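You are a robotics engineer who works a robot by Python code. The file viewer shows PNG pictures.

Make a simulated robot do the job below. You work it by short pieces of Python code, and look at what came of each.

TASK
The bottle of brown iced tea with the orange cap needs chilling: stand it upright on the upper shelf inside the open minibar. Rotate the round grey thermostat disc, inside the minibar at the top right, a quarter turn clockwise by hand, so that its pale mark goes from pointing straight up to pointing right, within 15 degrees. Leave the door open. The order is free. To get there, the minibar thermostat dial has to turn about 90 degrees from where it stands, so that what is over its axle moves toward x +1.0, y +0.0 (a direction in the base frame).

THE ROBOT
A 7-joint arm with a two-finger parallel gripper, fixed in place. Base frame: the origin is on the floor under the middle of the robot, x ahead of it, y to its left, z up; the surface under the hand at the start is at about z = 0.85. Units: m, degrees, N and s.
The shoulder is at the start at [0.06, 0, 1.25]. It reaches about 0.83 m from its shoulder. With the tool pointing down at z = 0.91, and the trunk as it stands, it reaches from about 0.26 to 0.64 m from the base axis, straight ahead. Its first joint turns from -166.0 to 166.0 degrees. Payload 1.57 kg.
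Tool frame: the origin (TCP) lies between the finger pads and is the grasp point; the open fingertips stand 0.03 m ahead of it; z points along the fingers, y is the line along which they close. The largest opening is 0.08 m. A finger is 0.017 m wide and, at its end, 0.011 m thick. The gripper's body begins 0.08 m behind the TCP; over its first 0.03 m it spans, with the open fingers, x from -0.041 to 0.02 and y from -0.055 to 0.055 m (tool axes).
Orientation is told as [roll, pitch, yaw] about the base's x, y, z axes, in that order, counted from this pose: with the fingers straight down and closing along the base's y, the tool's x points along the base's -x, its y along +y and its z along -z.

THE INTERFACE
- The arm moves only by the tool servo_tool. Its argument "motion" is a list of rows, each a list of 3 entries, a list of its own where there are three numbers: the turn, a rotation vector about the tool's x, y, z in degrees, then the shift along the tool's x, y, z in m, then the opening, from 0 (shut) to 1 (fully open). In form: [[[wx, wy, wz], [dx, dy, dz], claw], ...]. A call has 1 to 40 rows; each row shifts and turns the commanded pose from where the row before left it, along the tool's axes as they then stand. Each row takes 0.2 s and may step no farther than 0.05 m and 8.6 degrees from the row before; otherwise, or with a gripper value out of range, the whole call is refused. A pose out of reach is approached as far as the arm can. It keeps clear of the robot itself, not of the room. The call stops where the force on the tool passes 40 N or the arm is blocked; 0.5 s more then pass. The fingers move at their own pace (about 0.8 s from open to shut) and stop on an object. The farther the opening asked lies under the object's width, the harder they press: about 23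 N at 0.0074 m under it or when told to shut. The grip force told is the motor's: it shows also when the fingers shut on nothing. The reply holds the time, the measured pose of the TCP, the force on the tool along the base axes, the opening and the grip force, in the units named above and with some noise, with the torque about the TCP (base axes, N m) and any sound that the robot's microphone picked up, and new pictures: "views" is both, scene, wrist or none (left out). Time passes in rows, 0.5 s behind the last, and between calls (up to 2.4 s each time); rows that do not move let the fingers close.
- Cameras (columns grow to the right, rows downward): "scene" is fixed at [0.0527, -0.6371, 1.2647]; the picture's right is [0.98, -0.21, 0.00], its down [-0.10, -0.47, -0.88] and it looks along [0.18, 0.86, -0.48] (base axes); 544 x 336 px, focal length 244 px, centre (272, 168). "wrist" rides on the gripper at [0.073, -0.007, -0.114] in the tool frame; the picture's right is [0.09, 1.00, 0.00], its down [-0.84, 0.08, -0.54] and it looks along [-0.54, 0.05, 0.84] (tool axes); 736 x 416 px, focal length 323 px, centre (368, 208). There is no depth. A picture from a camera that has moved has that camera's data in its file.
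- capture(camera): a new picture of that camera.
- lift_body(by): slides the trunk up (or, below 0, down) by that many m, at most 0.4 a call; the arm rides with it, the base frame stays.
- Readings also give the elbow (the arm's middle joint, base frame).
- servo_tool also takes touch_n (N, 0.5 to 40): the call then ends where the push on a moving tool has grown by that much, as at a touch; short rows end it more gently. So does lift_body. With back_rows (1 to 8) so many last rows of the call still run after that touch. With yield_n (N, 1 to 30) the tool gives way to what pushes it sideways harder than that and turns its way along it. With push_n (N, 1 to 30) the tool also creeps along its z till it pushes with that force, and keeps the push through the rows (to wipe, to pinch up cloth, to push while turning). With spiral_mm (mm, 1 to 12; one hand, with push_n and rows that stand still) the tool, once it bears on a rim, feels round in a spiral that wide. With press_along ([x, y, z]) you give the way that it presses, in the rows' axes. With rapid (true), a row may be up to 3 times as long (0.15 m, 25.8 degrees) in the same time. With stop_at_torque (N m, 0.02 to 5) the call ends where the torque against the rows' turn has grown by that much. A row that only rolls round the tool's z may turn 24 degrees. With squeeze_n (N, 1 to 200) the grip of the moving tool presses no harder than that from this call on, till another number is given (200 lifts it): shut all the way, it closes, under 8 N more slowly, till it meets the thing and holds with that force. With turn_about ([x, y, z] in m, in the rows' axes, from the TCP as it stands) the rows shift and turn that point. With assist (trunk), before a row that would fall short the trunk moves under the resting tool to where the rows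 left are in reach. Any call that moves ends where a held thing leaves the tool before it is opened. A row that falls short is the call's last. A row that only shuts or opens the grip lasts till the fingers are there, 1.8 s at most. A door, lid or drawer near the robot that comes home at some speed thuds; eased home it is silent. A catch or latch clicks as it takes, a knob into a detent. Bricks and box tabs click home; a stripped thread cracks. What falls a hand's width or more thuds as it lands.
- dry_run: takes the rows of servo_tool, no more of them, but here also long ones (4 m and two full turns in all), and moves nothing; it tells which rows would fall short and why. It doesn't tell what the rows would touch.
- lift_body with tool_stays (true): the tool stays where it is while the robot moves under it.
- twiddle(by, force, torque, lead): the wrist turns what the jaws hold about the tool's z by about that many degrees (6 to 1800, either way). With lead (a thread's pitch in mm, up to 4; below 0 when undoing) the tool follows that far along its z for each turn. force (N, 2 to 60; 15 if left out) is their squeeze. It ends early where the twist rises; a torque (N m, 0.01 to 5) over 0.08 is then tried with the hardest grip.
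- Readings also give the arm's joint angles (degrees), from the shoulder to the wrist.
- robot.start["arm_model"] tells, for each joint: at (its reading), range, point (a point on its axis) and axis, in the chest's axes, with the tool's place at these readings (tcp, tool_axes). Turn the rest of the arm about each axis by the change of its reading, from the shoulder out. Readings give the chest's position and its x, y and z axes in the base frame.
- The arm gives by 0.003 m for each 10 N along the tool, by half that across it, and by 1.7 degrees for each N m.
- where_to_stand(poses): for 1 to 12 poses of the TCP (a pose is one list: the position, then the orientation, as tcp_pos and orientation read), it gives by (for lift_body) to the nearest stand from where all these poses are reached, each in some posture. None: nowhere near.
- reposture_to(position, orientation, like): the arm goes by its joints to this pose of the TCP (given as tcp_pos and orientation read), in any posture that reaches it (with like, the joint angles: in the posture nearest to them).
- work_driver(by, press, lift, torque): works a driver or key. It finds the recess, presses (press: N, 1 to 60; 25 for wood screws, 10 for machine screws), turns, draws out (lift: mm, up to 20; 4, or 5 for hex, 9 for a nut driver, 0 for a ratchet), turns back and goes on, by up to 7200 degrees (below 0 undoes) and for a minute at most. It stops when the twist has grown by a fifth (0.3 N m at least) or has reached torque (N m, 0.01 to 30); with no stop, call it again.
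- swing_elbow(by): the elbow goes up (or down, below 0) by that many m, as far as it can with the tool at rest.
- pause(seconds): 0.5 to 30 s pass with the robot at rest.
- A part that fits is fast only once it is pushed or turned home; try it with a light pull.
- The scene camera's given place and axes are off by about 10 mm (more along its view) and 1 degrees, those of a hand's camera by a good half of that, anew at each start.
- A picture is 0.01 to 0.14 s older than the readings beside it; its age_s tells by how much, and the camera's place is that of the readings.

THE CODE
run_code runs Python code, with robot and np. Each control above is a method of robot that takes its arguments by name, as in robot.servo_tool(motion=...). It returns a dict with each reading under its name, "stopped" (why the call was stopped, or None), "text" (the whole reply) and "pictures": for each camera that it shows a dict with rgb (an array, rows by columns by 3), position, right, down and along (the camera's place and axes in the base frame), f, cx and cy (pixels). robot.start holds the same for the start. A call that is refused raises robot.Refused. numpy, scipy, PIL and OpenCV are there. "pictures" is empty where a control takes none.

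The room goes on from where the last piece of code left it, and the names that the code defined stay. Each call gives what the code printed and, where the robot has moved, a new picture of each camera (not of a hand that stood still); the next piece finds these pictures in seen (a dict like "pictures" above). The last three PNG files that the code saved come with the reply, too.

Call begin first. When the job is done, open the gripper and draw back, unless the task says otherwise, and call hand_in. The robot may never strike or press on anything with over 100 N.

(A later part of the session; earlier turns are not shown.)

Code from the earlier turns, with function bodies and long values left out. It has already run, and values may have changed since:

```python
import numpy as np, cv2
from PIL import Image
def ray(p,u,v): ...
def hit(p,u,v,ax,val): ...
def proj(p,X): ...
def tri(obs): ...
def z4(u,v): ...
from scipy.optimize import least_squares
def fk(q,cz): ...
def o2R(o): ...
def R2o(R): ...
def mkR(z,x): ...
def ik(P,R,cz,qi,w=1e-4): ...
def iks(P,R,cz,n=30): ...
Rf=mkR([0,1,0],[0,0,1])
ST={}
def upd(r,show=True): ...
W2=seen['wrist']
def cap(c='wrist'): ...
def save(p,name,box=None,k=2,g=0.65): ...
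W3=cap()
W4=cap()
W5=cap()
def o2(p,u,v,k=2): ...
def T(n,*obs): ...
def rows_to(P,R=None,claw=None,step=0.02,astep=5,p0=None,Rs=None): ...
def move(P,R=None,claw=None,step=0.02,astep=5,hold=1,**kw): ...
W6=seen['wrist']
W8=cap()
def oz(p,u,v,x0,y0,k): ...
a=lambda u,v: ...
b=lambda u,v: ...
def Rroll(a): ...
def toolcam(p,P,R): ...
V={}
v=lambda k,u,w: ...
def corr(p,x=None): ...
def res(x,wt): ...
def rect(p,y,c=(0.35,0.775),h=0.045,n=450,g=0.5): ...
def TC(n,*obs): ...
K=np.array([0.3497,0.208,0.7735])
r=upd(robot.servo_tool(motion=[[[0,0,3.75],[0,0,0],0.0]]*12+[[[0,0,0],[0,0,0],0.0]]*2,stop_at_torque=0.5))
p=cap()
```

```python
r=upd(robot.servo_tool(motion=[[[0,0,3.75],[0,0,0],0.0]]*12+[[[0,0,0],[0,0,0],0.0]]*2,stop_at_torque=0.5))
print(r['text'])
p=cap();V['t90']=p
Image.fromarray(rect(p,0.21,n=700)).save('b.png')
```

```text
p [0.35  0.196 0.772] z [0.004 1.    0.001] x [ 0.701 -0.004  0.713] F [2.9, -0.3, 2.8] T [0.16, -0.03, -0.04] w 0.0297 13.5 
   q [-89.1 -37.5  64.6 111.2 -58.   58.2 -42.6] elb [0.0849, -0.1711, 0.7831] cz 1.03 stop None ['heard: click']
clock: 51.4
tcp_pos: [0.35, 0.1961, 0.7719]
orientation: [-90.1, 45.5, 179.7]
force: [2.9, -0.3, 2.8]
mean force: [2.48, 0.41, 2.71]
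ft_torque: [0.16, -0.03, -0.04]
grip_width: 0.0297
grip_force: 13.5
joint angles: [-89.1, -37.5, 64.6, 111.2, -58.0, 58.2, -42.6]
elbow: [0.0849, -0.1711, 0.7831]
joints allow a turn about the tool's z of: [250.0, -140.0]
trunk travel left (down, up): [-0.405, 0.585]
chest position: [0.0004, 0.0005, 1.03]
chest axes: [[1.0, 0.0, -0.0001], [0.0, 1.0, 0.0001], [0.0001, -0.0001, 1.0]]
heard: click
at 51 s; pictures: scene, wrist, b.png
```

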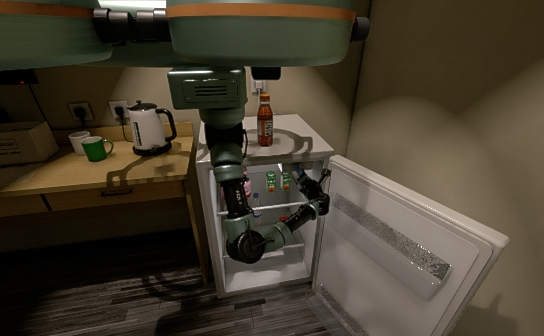

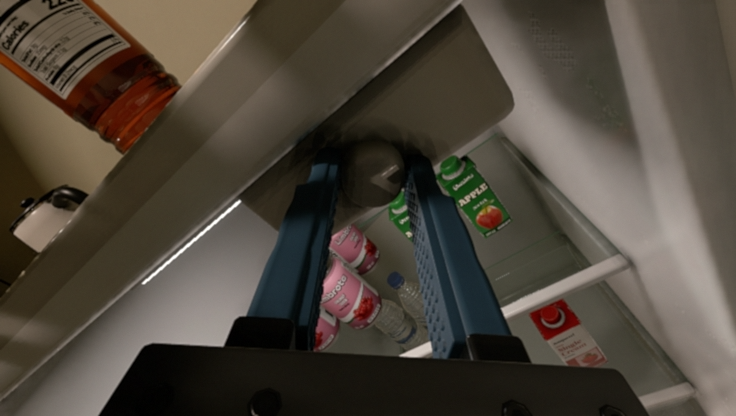

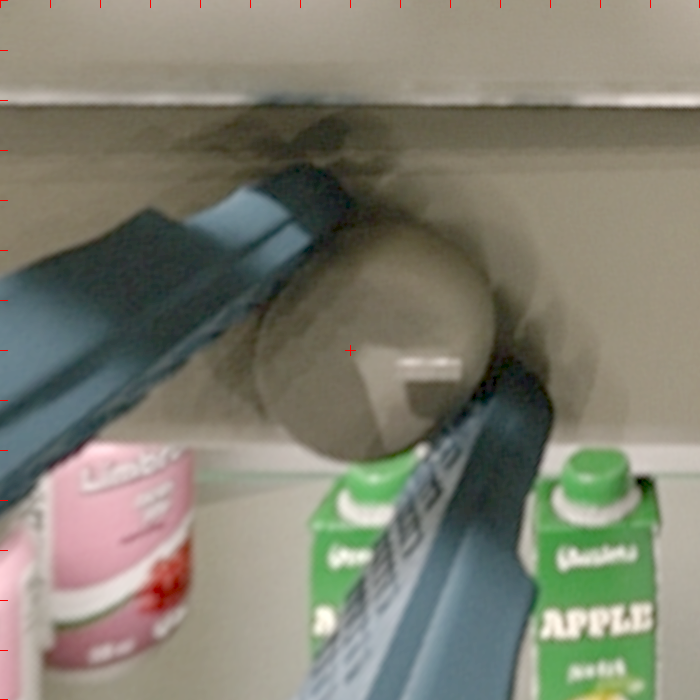

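```python
ST['claw']=0.47
r=upd(robot.servo_tool(motion=[[[0,0,0],[0,0,0],0.47]]*4))
r=move([0.35,0.15,0.773],step=0.008,hold=1)
r=move([0.35,0.15,0.745],Rf,claw=1.0,hold=3)
p=cap();V['after']=p
Image.fromarray(np.hstack([rect(W8,0.21,n=600),rect(p,0.21,n=600)])).save('b.png')
```

```text
p [0.349 0.196 0.771] z [-0.002  1.    -0.001] x [0.703 0.002 0.711] F [0.6, -0.5, 0.4] T [-0.02, 0.0, 0.0] w 0.038 0.0 
   q [-89.4 -37.7  64.8 111.1 -58.   58.4 -42.4] elb [0.0856, -0.1731, 0.781] cz 1.03 stop None []
p [0.352 0.15  0.772] z [-0.002  1.    -0.001] x [0.703 0.002 0.711] F [0.4, 0.3, -0.4] T [-0.01, 0.01, 0.03] w 0.038 0.0 
   q [-85.2 -40.6  66.6 109.5 -53.7  64.8 -44.7] elb [0.0729, -0.1862, 0.794] cz 1.03 stop None []
p [0.349 0.15  0.747] z [0.003 1.    0.001] x [ 0.003 -0.001  1.   ] F [-0.3, -0.3, -0.2] T [0.0, -0.01, 0.0] w 0.0799 0.1 
   q [-78.3 -32.1  65.1 105.5 -61.3  72.4 -89.2] elb [0.0565, -0.1509, 0.7671] cz 1.03 stop None []
at 57 s; pictures: scene, wrist, b.png
```

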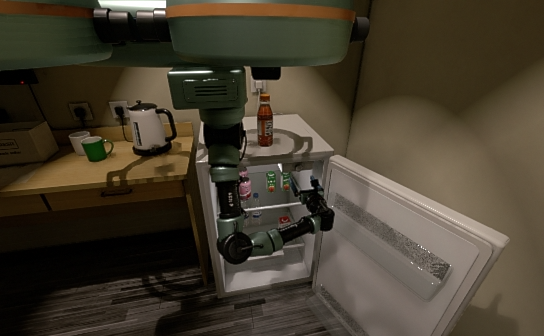

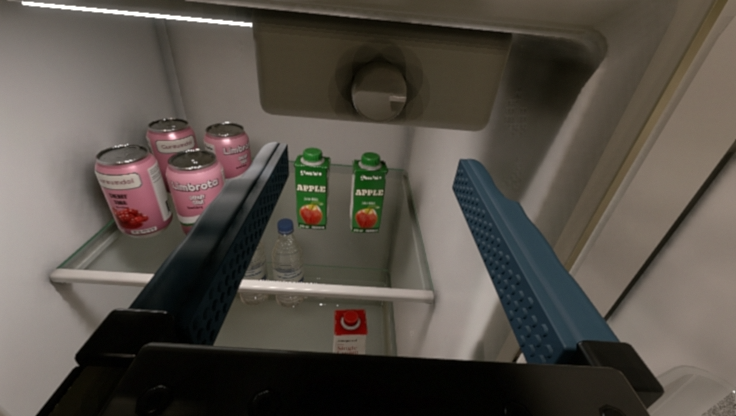

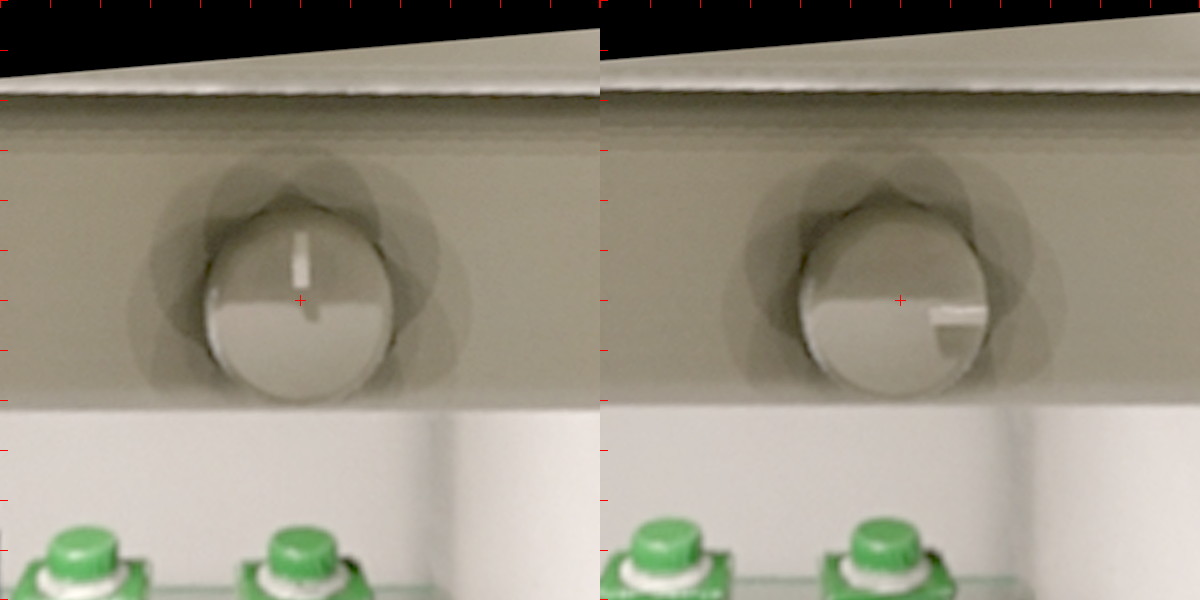

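```python
W9=V['after']
move([0.225,0.12,0.76],Rf)
W10=cap()
upd(robot.lift_body(by=0.19))
move([0.225,0.17,0.95],Rf,hold=3)
W11=cap();save(W11,'a.png',(230,0,520,300),3.5,0.6)
```

```text
p [0.225 0.119 0.759] z [-0.002  1.    -0.001] x [-0.003  0.001  1.   ] F [0.5, 0.7, -0.5] T [0.0, -0.01, -0.01] w 0.0799 0.1 
   q [-52.2 -50.8  41.5 124.  -56.6  71.6 -98. ] elb [-0.0555, -0.183, 0.8242] cz 1.03 stop None []
p [0.226 0.119 0.947] z [-0.005  1.    -0.001] x [-0.003  0.001  1.   ] F [1.1, 0.5, 1.4] T [-0.01, 0.01, 0.02] w 0.0799 0.1 
   q [-52.9 -51.1  41.7 124.1 -56.1  71.3 -98.1] elb [-0.0583, -0.1867, 1.0134] cz 1.2184 stop None []
p [0.222 0.17  0.952] z [0.005 1.    0.001] x [ 0.003 -0.001  1.   ] F [1.1, -0.1, 0.1] T [-0.03, 0.0, 0.01] w 0.0799 0.0 
   q [-54.1 -48.5  35.1 128.1 -62.2  62.7 -94.5] elb [-0.0477, -0.1789, 0.9993] cz 1.2184 stop None []
at 63 s; pictures: scene, wrist, a.png
```

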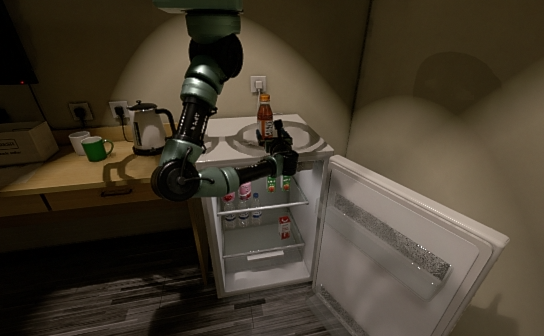

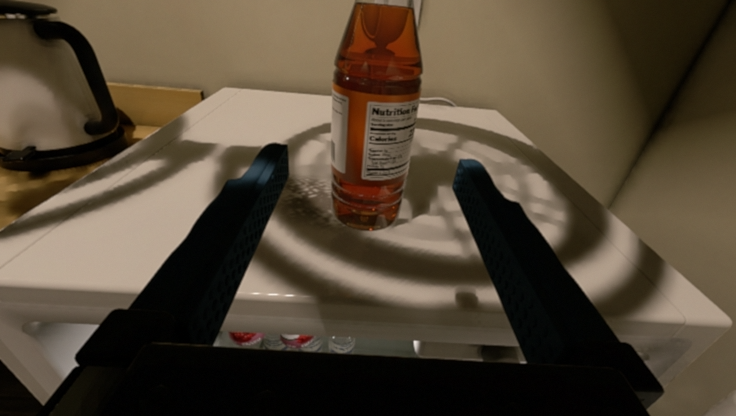

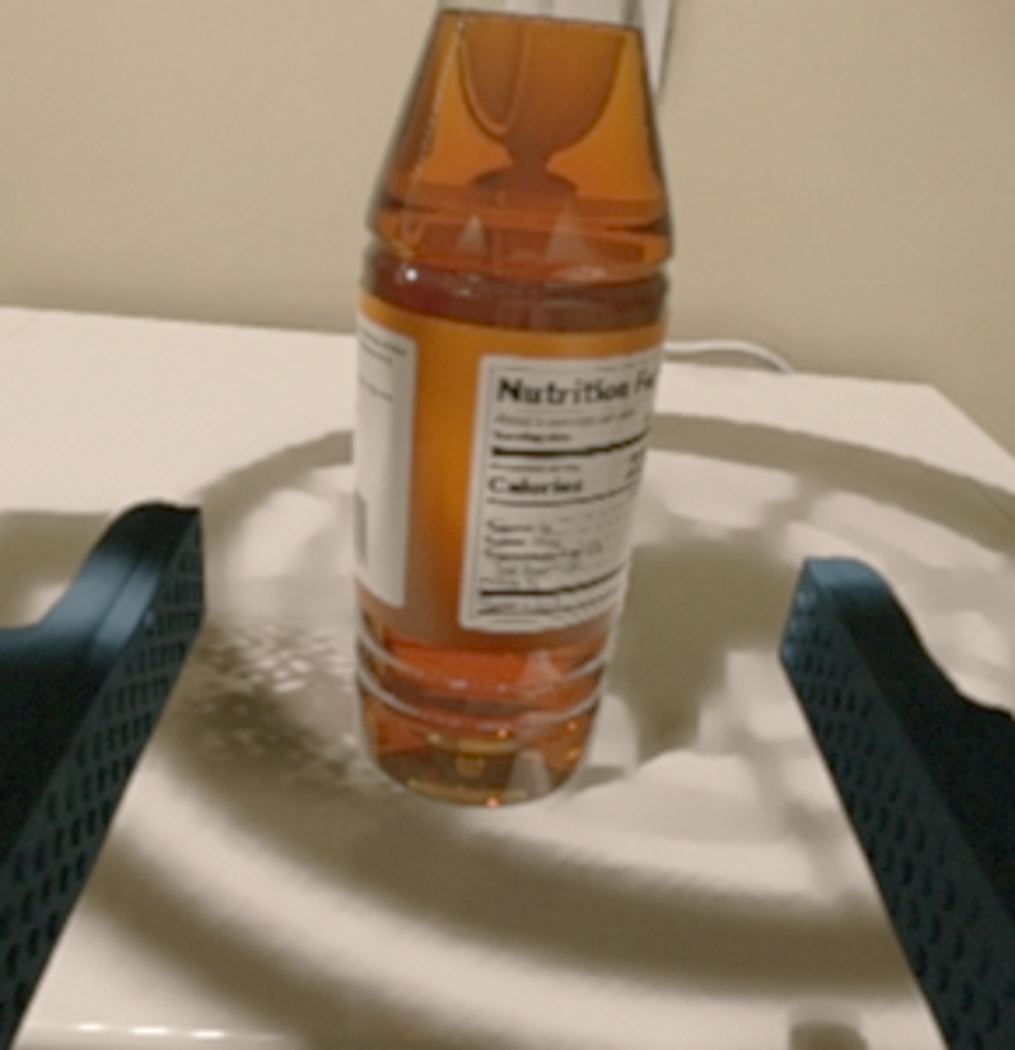

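```python
c=lambda u,w:oz(W11,u,w,230,0,3.5)
edges=[c(358,320),c(664,335),c(355,560),c(627,590),o2(W3,630,200),o2(W3,757,210),o2(W3,631,305),o2(W3,745,318),(W2,318,290),(W2,360,293)]
def rr(x):
    out=[]
    for p,u,w in edges:
        o,d=ray(corr(p),u,w);d2=d[:2]/np.linalg.norm(d[:2]);e=x[:2]-o[:2]
        out.append(abs(d2[0]*e[1]-d2[1]*e[0])-x[2])
    out.append(0.5*(x[1]-0.313))
    return np.array(out)*1000
so=least_squares(rr,[0.225,0.313,0.033]);print(so.x*1000,so.fun)
TC('label corner',c(480,356),o2(W3,676,210));TC('label low',c(462,627),o2(W3,672,322))
print(hit(corr(W11),*c(480,806)[1:],2,0.85),hit(corr(W3),*o2(W3,686,403)[1:],2,0.85))
print(hit(corr(W11),*c(520,330)[1:],1,0.281),hit(corr(W11),*c(490,650)[1:],1,0.281))
```

```text
[226.168 313.617  32.759] [ 1.256 -0.739  0.979  0.265 -0.159  0.6   -0.455 -0.005 -1.625 -0.118  0.309]
label corner [0.219 0.292 0.958] [array([0.1, 1.2]), array([-0.1, -0.9])]
label low [0.219 0.288 0.898] [array([-0.1,  0.1]), array([ 0.1, -0.1])]
[0.227 0.286 0.85 ] [0.229 0.285 0.85 ]
[0.226 0.281 0.967] [0.226 0.281 0.897]
at 63 s; pictures: none, as the robot has not moved
```

```python
B=np.array([0.226,0.3145,0.95])
move([B[0],0.245,B[2]],Rf,step=0.012,hold=3)
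if np.linalg.norm(ST['p']-[B[0],0.245,B[2]])>0.0012: move([B[0],0.245,B[2]],Rf,hold=3)
W12=cap()
im=W12['rgb'].copy();pc=corr(W12)
for z in (0.9,0.95,0.965):
    for t in np.linspace(0,2*np.pi,40):
        u=proj(pc,[B[0]+.0328*np.cos(t),B[1]+.0328*np.sin(t),z]);cv2.circle(im,(int(round(u[0])),int(round(u[1]))),0,(0,255,0))
save({'rgb':im},'a.png',(230,0,520,320),3,0.6)
```

```text
p [0.227 0.246 0.95 ] z [ 0.005  1.    -0.001] x [-0.005  0.001  1.   ] F [-1.4, 0.6, 0.6] T [0.02, 0.0, -0.05] w 0.0799 0.1 
   q [-59.8 -40.2  27.9 128.1 -73.5  51.7 -88.7] elb [-0.0148, -0.1561, 0.9723] cz 1.2184 stop None []
p [0.227 0.244 0.949] z [-0.007  1.     0.001] x [ 0.005 -0.001  1.   ] F [-0.3, 0.4, 0.5] T [0.01, 0.05, 0.04] w 0.0799 0.2 
   q [-59.9 -40.2  28.4 127.6 -72.8  52.6 -88.6] elb [-0.0134, -0.156, 0.9712] cz 1.2184 stop None []
at 66 s; pictures: scene, wrist, a.png
```

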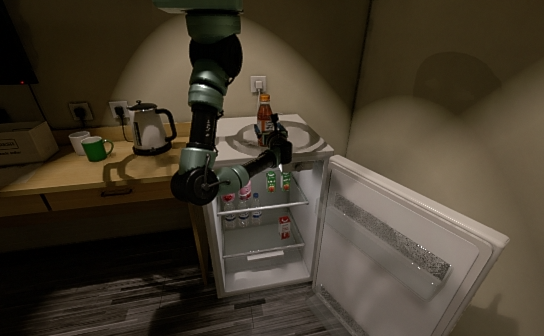

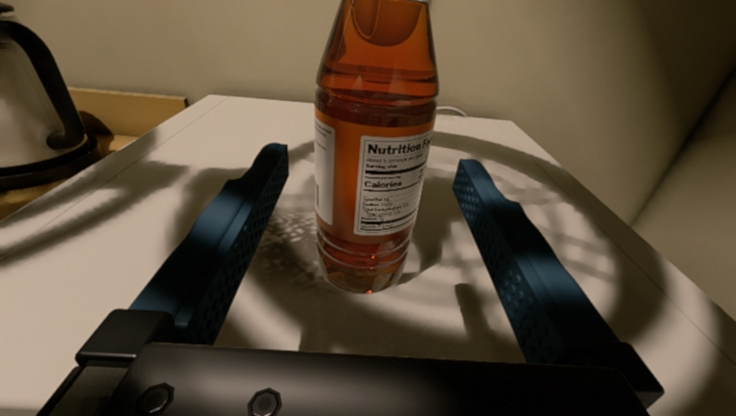

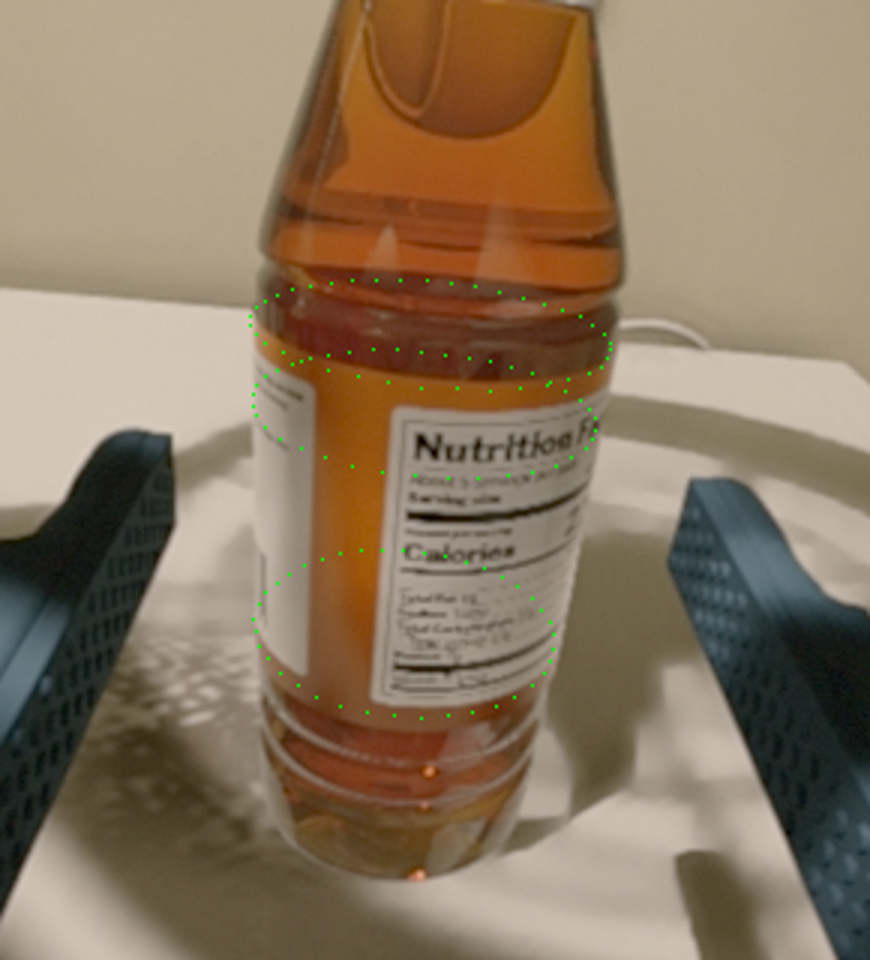

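```python
r=move([B[0],0.315,B[2]],Rf,step=0.006,hold=3,touch_n=3)
W13=cap()
```

```text
p [0.226 0.315 0.95 ] z [ 0.002  1.    -0.001] x [-0.005  0.001  1.   ] F [0.0, 1.0, -0.3] T [0.0, -0.01, 0.01] w 0.0799 0.0 
   q [-65.3 -31.5  22.7 125.7 -84.8  43.3 -81.5] elb [0.0144, -0.1261, 0.9487] cz 1.2184 stop None []
at 69 s; pictures: scene, wrist
```

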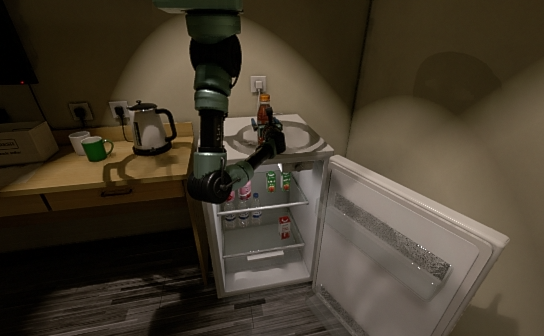

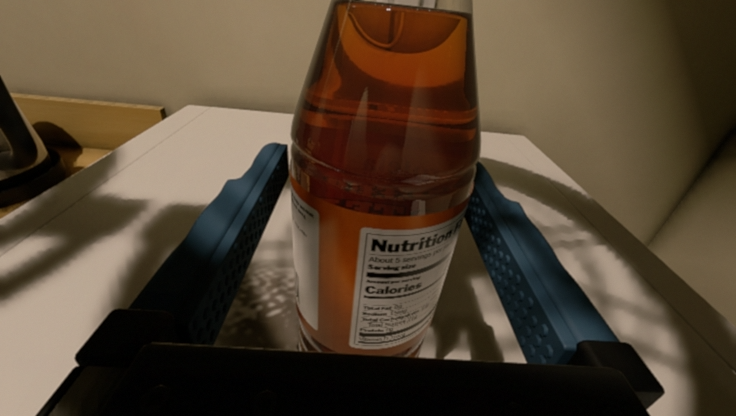

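```python
ST['claw']=0.0
r=upd(robot.servo_tool(motion=[[[0,0,0],[0,0,0],0.0]]*6,squeeze_n=23))
print(r['text'])
G0=ST['p'].copy();GR=ST['R'].copy();W14=cap()
r=move(G0+[0,0,0.03],Rf,step=0.005,hold=3)
r=upd(robot.pause(seconds=1.0));print(r['text'])
W15=cap()
```

```text
p [0.226 0.315 0.95 ] z [-0.003  1.    -0.001] x [-0.003  0.001  1.   ] F [0.5, 1.2, -0.8] T [-0.01, 0.09, -0.02] w 0.0651 23.2 
   q [-65.4 -31.3  22.9 125.5 -84.7  43.7 -81.2] elb [0.0125, -0.1264, 0.9476] cz 1.2184 stop None []
clock: 70.9
tcp_pos: [0.226, 0.3148, 0.95]
orientation: [70.2, 89.8, -19.6]
force: [0.5, 1.2, -0.8]
mean force: [0.31, -0.03, 0.12]
ft_torque: [-0.01, 0.09, -0.02]
grip_width: 0.0651
grip_force: 23.2
joint angles: [-65.4, -31.3, 22.9, 125.5, -84.7, 43.7, -81.2]
elbow: [0.0125, -0.1264, 0.9476]
joints allow a turn about the tool's z of: [360.0, -90.0]
trunk travel left (down, up): [-0.595, 0.395]
chest position: [0.0002, -0.0005, 1.2184]
chest axes: [[1.0, 0.0, 0.0], [0.0, 1.0, 0.0], [0.0, 0.0, 1.0]]
p [0.227 0.317 0.98 ] z [ 0.005  1.    -0.001] x [0.003 0.001 1.   ] F [-0.5, -0.2, -5.5] T [0.01, 0.01, 0.01] w 0.0651 23.1 
   q [-67.4 -31.4  25.1 130.7 -89.7  42.8 -72.8] elb [0.0209, -0.1288, 0.9509] cz 1.2197 stop None []
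p [0.227 0.317 0.98 ] z [ 0.003  1.    -0.001] x [0.003 0.001 1.   ] F [0.5, 0.2, -4.4] T [0.01, -0.01, -0.01] w 0.0651 23.1 
   q [-67.4 -31.4  25.1 130.7 -89.7  42.8 -72.8] elb [0.0209, -0.1288, 0.9509] cz 1.2197 stop None []
clock: 74.2
tcp_pos: [0.227, 0.317, 0.98]
orientation: [-68.1, 89.8, -158.3]
force: [0.5, 0.2, -4.4]
mean force: [0.04, 0.0, -5.28]
ft_torque: [0.01, -0.01, -0.01]
grip_width: 0.0651
grip_force: 23.1
joint angles: [-67.4, -31.4, 25.1, 130.7, -89.7, 42.8, -72.8]
elbow: [0.0209, -0.1288, 0.9509]
trunk travel left (down, up): [-0.595, 0.395]
chest position: [0.001, -0.0002, 1.2197]
chest axes: [[1.0, 0.0, -0.0002], [0.0, 1.0, -0.0003], [0.0002, 0.0003, 1.0]]
at 74 s; pictures: scene, wrist
```

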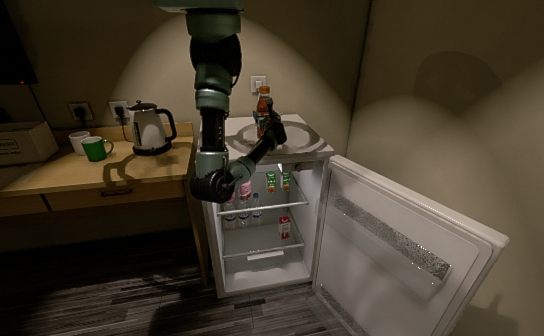

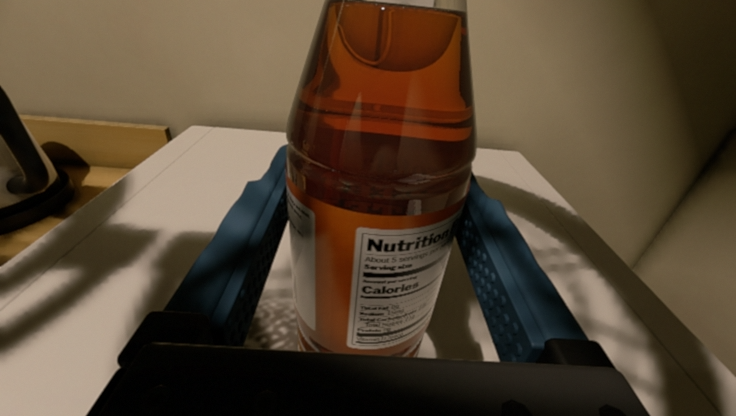

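```python
r=move([0.23,0.12,0.98],Rf,step=0.012,hold=2)
r=upd(robot.lift_body(by=-0.12))
r=upd(robot.lift_body(by=-0.11))
rows=rows_to([0.23,0.12,0.642],Rf,step=0.012)
rows2=rows_to([0.23,0.375,0.642],Rf,step=0.02,p0=np.array([0.23,0.12,0.642]),Rs=Rf)
rows3=rows_to([0.23,0.375,0.6],Rf,step=0.02,p0=np.array([0.23,0.375,0.642]),Rs=Rf)
print(robot.dry_run(motion=rows+rows2+rows3)['text'])
```

```text
p [0.228 0.118 0.981] z [ 0.003  1.    -0.001] x [0.002 0.001 1.   ] F [-0.1, -0.3, -5.6] T [0.05, 0.0, 0.02] w 0.0651 23.0 
   q [-51.3 -51.3  44.6 129.4 -56.1  71.4 -91.8] elb [-0.0615, -0.1857, 1.0152] cz 1.2197 stop None []
p [0.228 0.118 0.861] z [ 0.003  1.    -0.001] x [0.003 0.001 1.   ] F [-0.1, -0.8, -5.6] T [0.04, -0.01, -0.02] w 0.0651 22.8 
   q [-51.8 -51.7  44.5 129.  -55.8  71.1 -92.6] elb [-0.0615, -0.1859, 0.9005] cz 1.103 stop None []
p [0.229 0.118 0.752] z [ 0.005  1.    -0.001] x [0.003 0.001 1.   ] F [-0.1, -0.4, -4.6] T [0.01, 0.03, -0.02] w 0.0651 23.1 
   q [-51.9 -51.8  44.8 129.5 -55.6  70.9 -92.1] elb [-0.0633, -0.1866, 0.7871] cz 0.9896 stop None []
every row is in reach
at 82 s; pictures: scene, wrist
```

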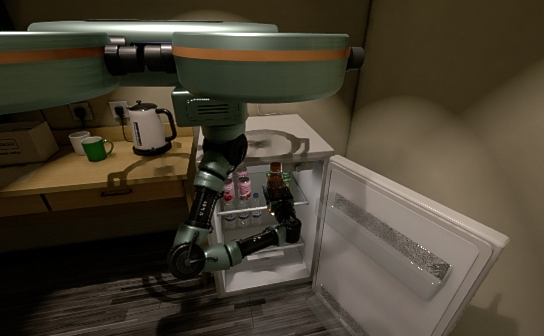

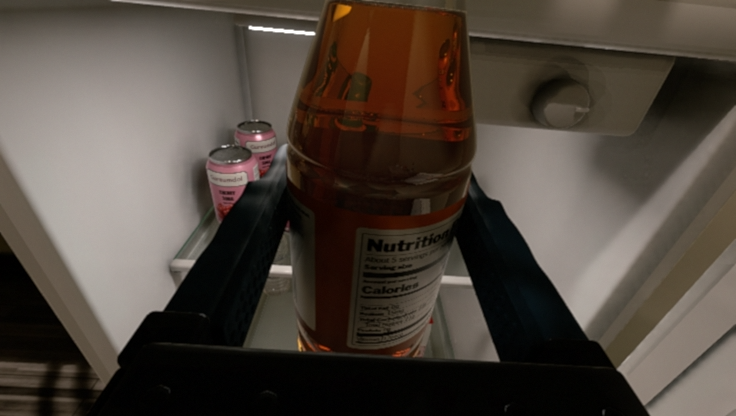

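```python
r=move([0.23,0.12,0.642],Rf,step=0.012,hold=2)
r=move([0.23,0.25,0.642],Rf,step=0.008,hold=2,touch_n=4)
S=cap('scene');save(S,'a.png',(190,130,350,270),6,0.6)
print(proj(S,ST['p']+[0,0,-0.1]),proj(S,ST['p']+[0,0,0.108]))
```

```text
p [0.229 0.12  0.64 ] z [-0.007  1.    -0.001] x [-0.005  0.001  1.   ] F [0.3, 0.5, -4.8] T [0.01, -0.05, -0.02] w 0.0651 23.1 
   q [ -53.   -44.3   37.7  107.7  -58.6   75.7 -108.9] elb [-0.0412, -0.1645, 0.7589] cz 0.9895 stop None []
p [0.232 0.25  0.643] z [-0.005  1.     0.001] x [ 0.003 -0.001  1.   ] F [-0.8, 0.6, -5.9] T [0.02, 0.02, 0.01] w 0.0651 22.8 
   q [ -56.   -34.6   23.8  111.2  -69.4   57.4 -102.8] elb [-0.0147, -0.1304, 0.7288] cz 0.9895 stop None []
[270.449 209.449] [270.299 170.817]
at 90 s; pictures: scene, wrist, a.png
```

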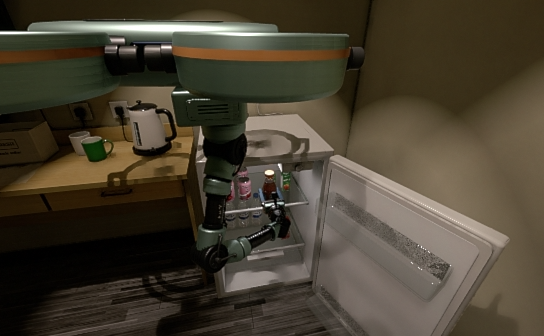

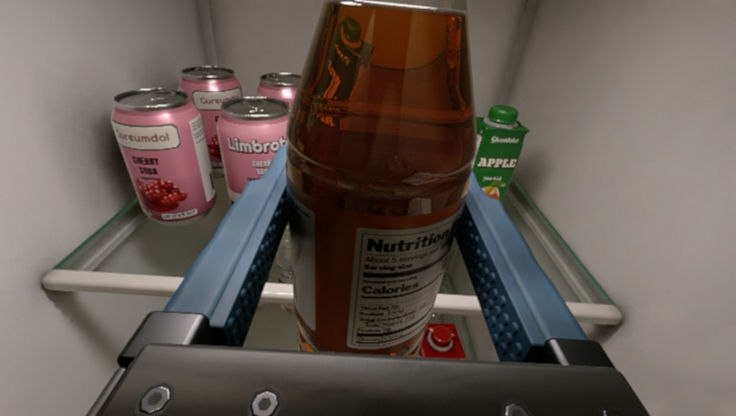

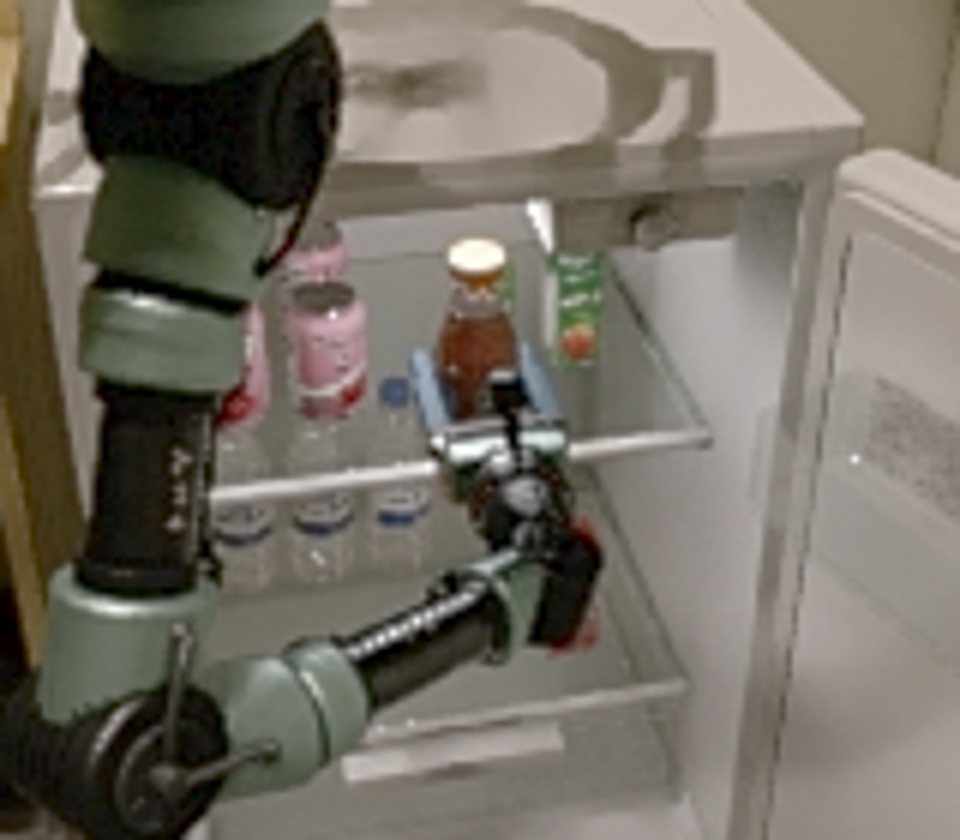

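```python
W16=seen['wrist']
TC('shelf L end',o2(W5,312,408),(W8,49,273),(W9,52,275),(W16,45,281))
TC('shelf R end',o2(W4,965,572),(W8,431,294),(W6,485,280),(W16,620,315))
TC('can front R top',o2(W5,563,197),(W8,190,157),(W16,255,107))
TC('can front L top',o2(W4,458,333),o2(W5,434,186),(W8,119,152),(W16,151,98))
TC('cap2',o2(W4,856,339),o2(W5,882,205),a(615,720),b(594,770),(W16,503,109))
```

```text
shelf L end [-0.014  0.316  0.505] [array([-0.4, -0.5]), array([-0.1,  0. ]), array([1. , 1.6]), array([-0.8, -1.7])]
shelf R end [0.443 0.315 0.513] [array([ 1.7, -0.6]), array([-2. ,  0.3]), array([0.6, 0.9]), array([-1.7, -1. ])]
can front R top [0.131 0.416 0.624] [array([0.7, 0.5]), array([-0.2, -0.4]), array([-1. , -0.2])]
can front L top [0.044 0.416 0.624] [array([0.2, 0.5]), array([0.1, 0.2]), array([ 0.2, -0.9]), array([-0.9, -0.1])]
cap2 [0.357 0.456 0.63 ] [array([ 0.5, -0.4]), array([ 1.6, -0.6]), array([-0.9, -0. ]), array([-0. ,  0.5]), array([-1.9,  0.9])]
at 90 s; pictures: none, as the robot has not moved
```

```python
r=move([0.228,0.378,0.642],Rf,step=0.008,hold=2,touch_n=3.5)
if r['stopped'] is None:
    r=move([0.228,0.378,0.622],Rf,step=0.004,hold=3,touch_n=3.5)
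    print(r['text'])
S=cap('scene');save(S,'a.png',(190,130,350,270),6,0.6)
```

```text
p [0.229 0.377 0.64 ] z [0.005 1.    0.001] x [ 0.002 -0.001  1.   ] F [-0.6, -1.1, -5.6] T [0.04, -0.01, 0.0] w 0.0651 22.5 
   q [-61.  -19.9  12.8 104.2 -79.6  41.4 -97.8] elb [0.0309, -0.0684, 0.6969] cz 0.9895 stop None []
p [0.23  0.379 0.623] z [ 0.007  1.    -0.001] x [-0.007  0.001  1.   ] F [-0.5, -0.6, -5.9] T [-0.01, -0.01, -0.01] w 0.0651 22.8 
   q [ -60.2  -18.9   11.9  100.2  -76.8   42.1 -102.8] elb [0.0326, -0.0613, 0.6962] cz 0.9895 stop None []
clock: 97.7
tcp_pos: [0.2295, 0.3788, 0.6229]
orientation: [82.7, 89.6, -7.7]
force: [-0.5, -0.6, -5.9]
mean force: [0.17, -0.07, -5.32]
ft_torque: [-0.01, -0.01, -0.01]
grip_width: 0.0651
grip_force: 22.8
joint angles: [-60.2, -18.9, 11.9, 100.2, -76.8, 42.1, -102.8]
elbow: [0.0326, -0.0613, 0.6962]
joints allow a turn about the tool's z of: [360.0, -70.0]
trunk travel left (down, up): [-0.365, 0.625]
chest position: [-0.0002, -0.0001, 0.9895]
chest axes: [[1.0, 0.0, -0.0002], [0.0, 1.0, -0.0003], [0.0002, 0.0003, 1.0]]
at 98 s; pictures: scene, wrist, a.png
```

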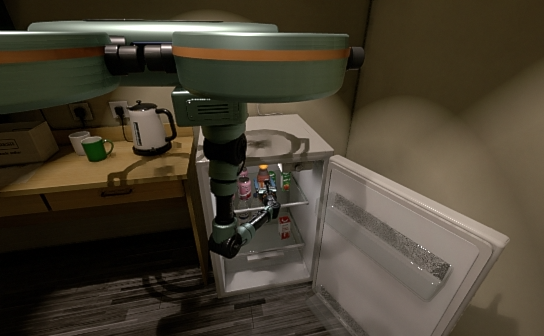

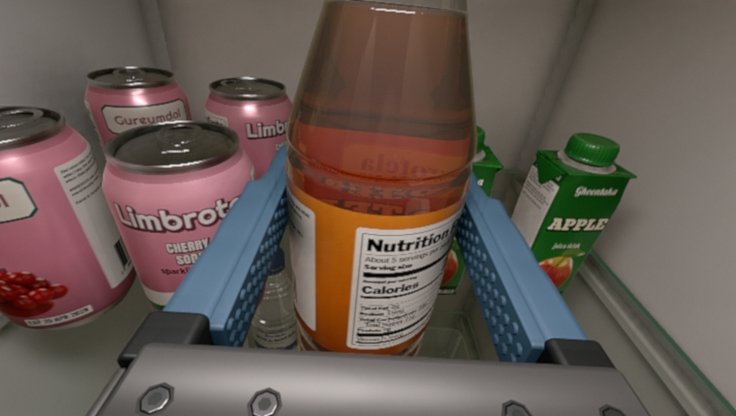

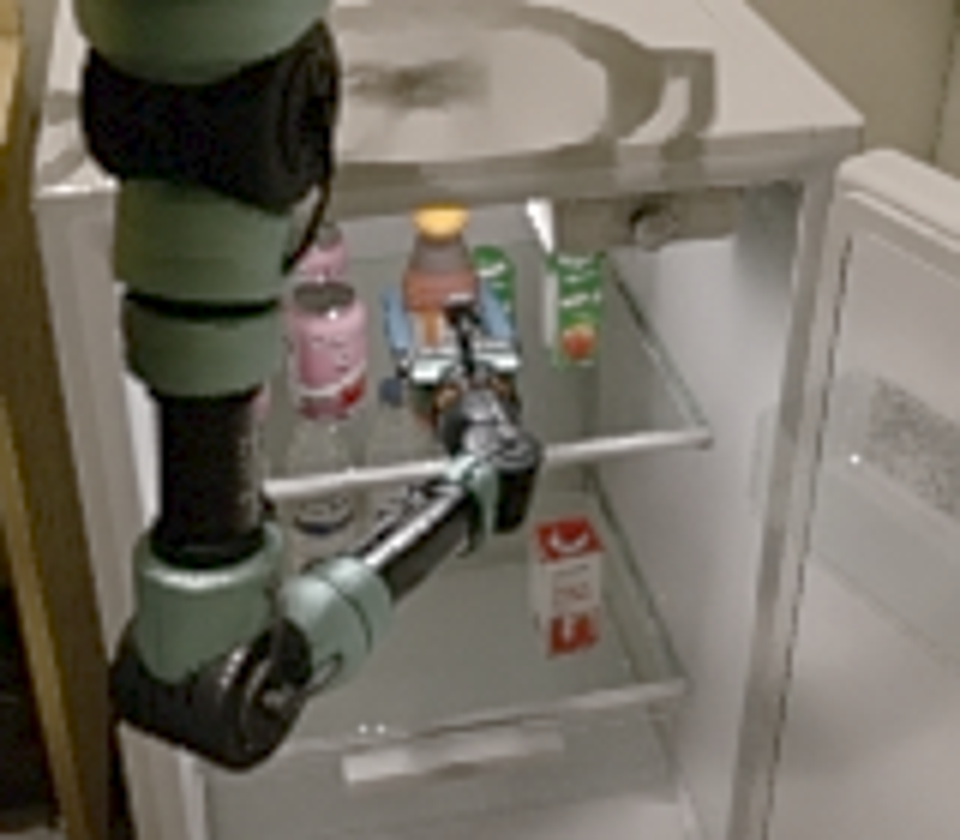

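```python
r=move([0.229,0.378,0.598],Rf,step=0.001,hold=0,touch_n=4)
print(r['text'])
r=upd(robot.pause(seconds=1.0));print(r['text'])
```

```text
p [0.228 0.379 0.613] z [-0.002  1.    -0.001] x [-0.003  0.001  1.   ] F [0.2, 0.3, -4.0] T [0.02, 0.04, 0.03] w 0.0651 22.7 
   q [ -59.7  -18.2   11.9   97.6  -75.3   43.4 -105.1] elb [0.0332, -0.0605, 0.6972] cz 0.9895 stop stopped in row 13: the force on the tool changed by as much as was asked; the commanded pose now lies on the row's line, as far along as the tool got []
clock: 100.9
tcp_pos: [0.2282, 0.3792, 0.6127]
orientation: [70.0, 89.8, -19.9]
force: [0.2, 0.3, -4.0]
ft_torque: [0.02, 0.04, 0.03]
grip_width: 0.0651
grip_force: 22.7
joint angles: [-59.7, -18.2, 11.9, 97.6, -75.3, 43.4, -105.1]
elbow: [0.0332, -0.0605, 0.6972]
joints allow a turn about the tool's z of: [360.0, -60.0]
trunk travel left (down, up): [-0.365, 0.625]
chest position: [-0.0002, -0.0001, 0.9895]
chest axes: [[1.0, 0.0, -0.0002], [0.0, 1.0, -0.0003], [0.0002, 0.0003, 1.0]]
stopped in row 13: the force on the tool changed by as much as was asked; the commanded pose now lies on the row's line, as far along as the tool got
p [0.228 0.379 0.613] z [-0.002  1.    -0.002] x [-0.005  0.002  1.   ] F [-0.7, 0.0, -5.4] T [0.05, 0.04, 0.02] w 0.0651 23.0 
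   q [ -59.7  -18.2   11.9   97.6  -75.4   43.4 -105.2] elb [0.0332, -0.0605, 0.6972] cz 0.9895 stop None []
clock: 101.9
tcp_pos: [0.2283, 0.3792, 0.6127]
orientation: [70.0, 89.7, -19.9]
force: [-0.7, 0.0, -5.4]
mean force: [-0.39, 0.24, -4.67]
ft_torque: [0.05, 0.04, 0.02]
grip_width: 0.0651
grip_force: 23.0
joint angles: [-59.7, -18.2, 11.9, 97.6, -75.4, 43.4, -105.2]
elbow: [0.0332, -0.0605, 0.6972]
trunk travel left (down, up): [-0.365, 0.625]
chest position: [-0.0002, -0.0001, 0.9895]
chest axes: [[1.0, 0.0, -0.0002], [0.0, 1.0, -0.0003], [0.0002, 0.0003, 1.0]]
at 102 s; pictures: scene, wrist
```

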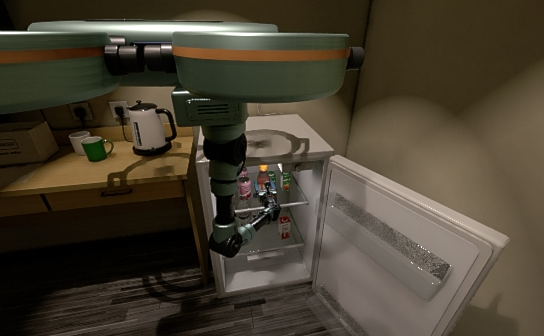

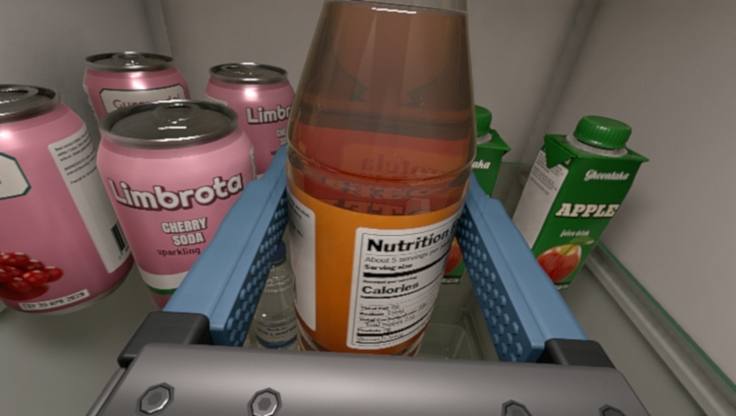

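```python
for i in range(5):
    r=upd(robot.servo_tool(motion=[[[0,0,0],[-0.0004,0,0],0.0]]+[[[0,0,0],[0,0,0],0.0]]*4))
    print(r.get('mean force'))
    if r['mean force'][2]>-1.2: break
```

```text
p [0.228 0.379 0.613] z [-0.003  1.    -0.002] x [-0.007  0.002  1.   ] F [0.8, 1.1, -5.8] T [-0.01, -0.02, 0.02] w 0.0651 22.5 
   q [ -59.7  -18.2   11.9   97.6  -75.4   43.5 -105.2] elb [0.0332, -0.0605, 0.6972] cz 0.9895 stop None []
[0.05, -0.12, -5.12]
p [0.229 0.379 0.613] z [-0.002  1.    -0.001] x [-0.003  0.001  1.   ] F [-0.5, 0.5, -1.8] T [0.01, 0.04, -0.01] w 0.0651 22.9 
   q [ -59.7  -18.1   11.9   97.5  -75.3   43.5 -105.1] elb [0.0332, -0.0605, 0.6972] cz 0.9896 stop None []
[0.33, -0.12, -2.95]
p [0.229 0.379 0.613] z [-0.005  1.    -0.001] x [-0.003  0.001  1.   ] F [0.0, 0.5, 0.0] T [-0.01, 0.05, 0.02] w 0.0651 23.7 
   q [ -59.7  -18.1   11.9   97.5  -75.3   43.5 -105.1] elb [0.0332, -0.0605, 0.6972] cz 0.9896 stop None []
[0.52, 0.08, -0.52]
at 105 s; pictures: scene, wrist
```

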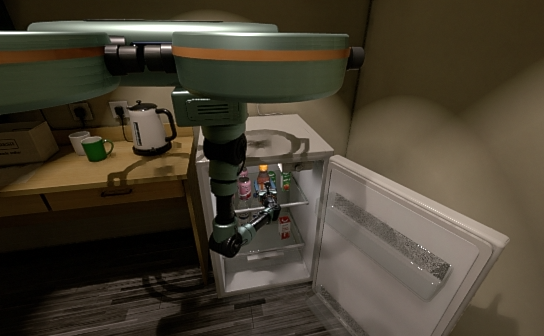

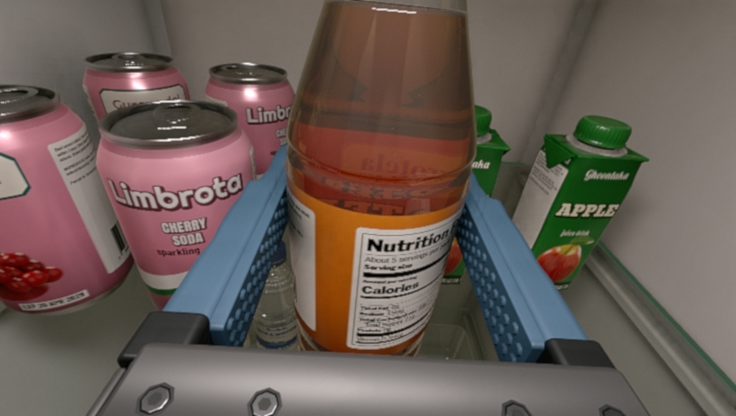

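```python
ST['claw']=1.0
r=upd(robot.servo_tool(motion=[[[0,0,0],[0,0,0],c_] for c_ in (0.82,0.87,0.93,1.0,1.0,1.0)]))
print(r.get('mean force'))
```

```text
p [0.229 0.38  0.613] z [-0.005  1.     0.002] x [-0.003 -0.002  1.   ] F [-0.1, -0.1, 0.2] T [-0.02, 0.03, -0.02] w 0.0799 0.2 
   q [ -59.6  -18.    11.9   97.3  -75.    43.6 -105.4] elb [0.032, -0.0594, 0.6968] cz 0.9895 stop None []
[0.06, -0.04, -0.54]
at 108 s; pictures: scene, wrist
```

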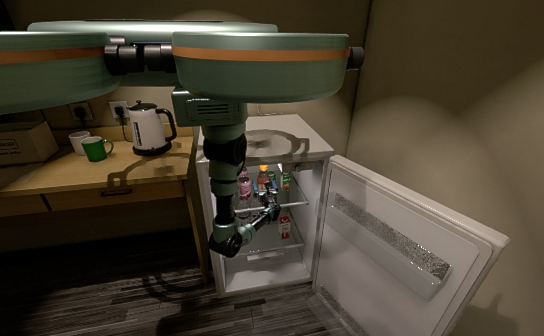

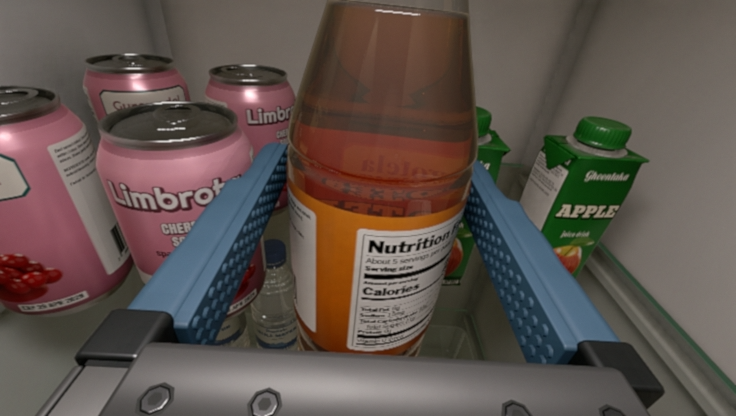

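```python
r=move([0.229,0.29,0.615],Rf,step=0.006,hold=1,touch_n=4)
if r['stopped'] is None:
    r=move([0.23,0.11,0.63],Rf,step=0.015,hold=2)
    r=move([0.25,0.09,0.68],Rf,step=0.015,hold=3)
    W17=cap();save(W17,'a.png')
    r=upd(robot.lift_body(by=0.09))
    W18=cap();save(W18,'b.png')
```

```text
p [0.228 0.288 0.614] z [ 0.003  1.    -0.007] x [0.005 0.007 1.   ] F [0.3, 1.1, 0.3] T [-0.02, -0.01, 0.03] w 0.0799 0.0 
   q [ -55.8  -29.5   18.3  104.6  -71.    53.4 -106.4] elb [-0.0011, -0.1069, 0.7155] cz 0.9895 stop None []
p [0.23  0.11  0.628] z [-0.005  1.     0.002] x [ 0.003 -0.002  1.   ] F [0.0, 0.1, -0.6] T [0.0, 0.02, -0.04] w 0.0799 0.1 
   q [ -52.4  -43.    38.6  104.3  -59.    78.6 -109.9] elb [-0.0394, -0.1603, 0.7519] cz 0.9895 stop None []
p [0.251 0.09  0.682] z [ 0.003  1.    -0.001] x [-0.007  0.001  1.   ] F [1.1, 0.2, -0.1] T [-0.03, 0.01, 0.01] w 0.0799 0.0 
   q [ -54.8  -45.4   46.8  111.7  -55.9   78.9 -101.6] elb [-0.035, -0.1732, 0.7614] cz 0.9895 stop None []
p [0.251 0.089 0.771] z [0.003 1.    0.   ] x [-0.007  0.     1.   ] F [-1.1, 0.0, 1.1] T [-0.03, 0.0, 0.01] w 0.0799 0.1 
   q [ -54.8  -45.4   46.8  111.6  -55.9   78.9 -101.8] elb [-0.035, -0.1763, 0.8542] cz 1.0796 stop None []
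at 118 s; pictures: scene, wrist, a.png, b.png
```

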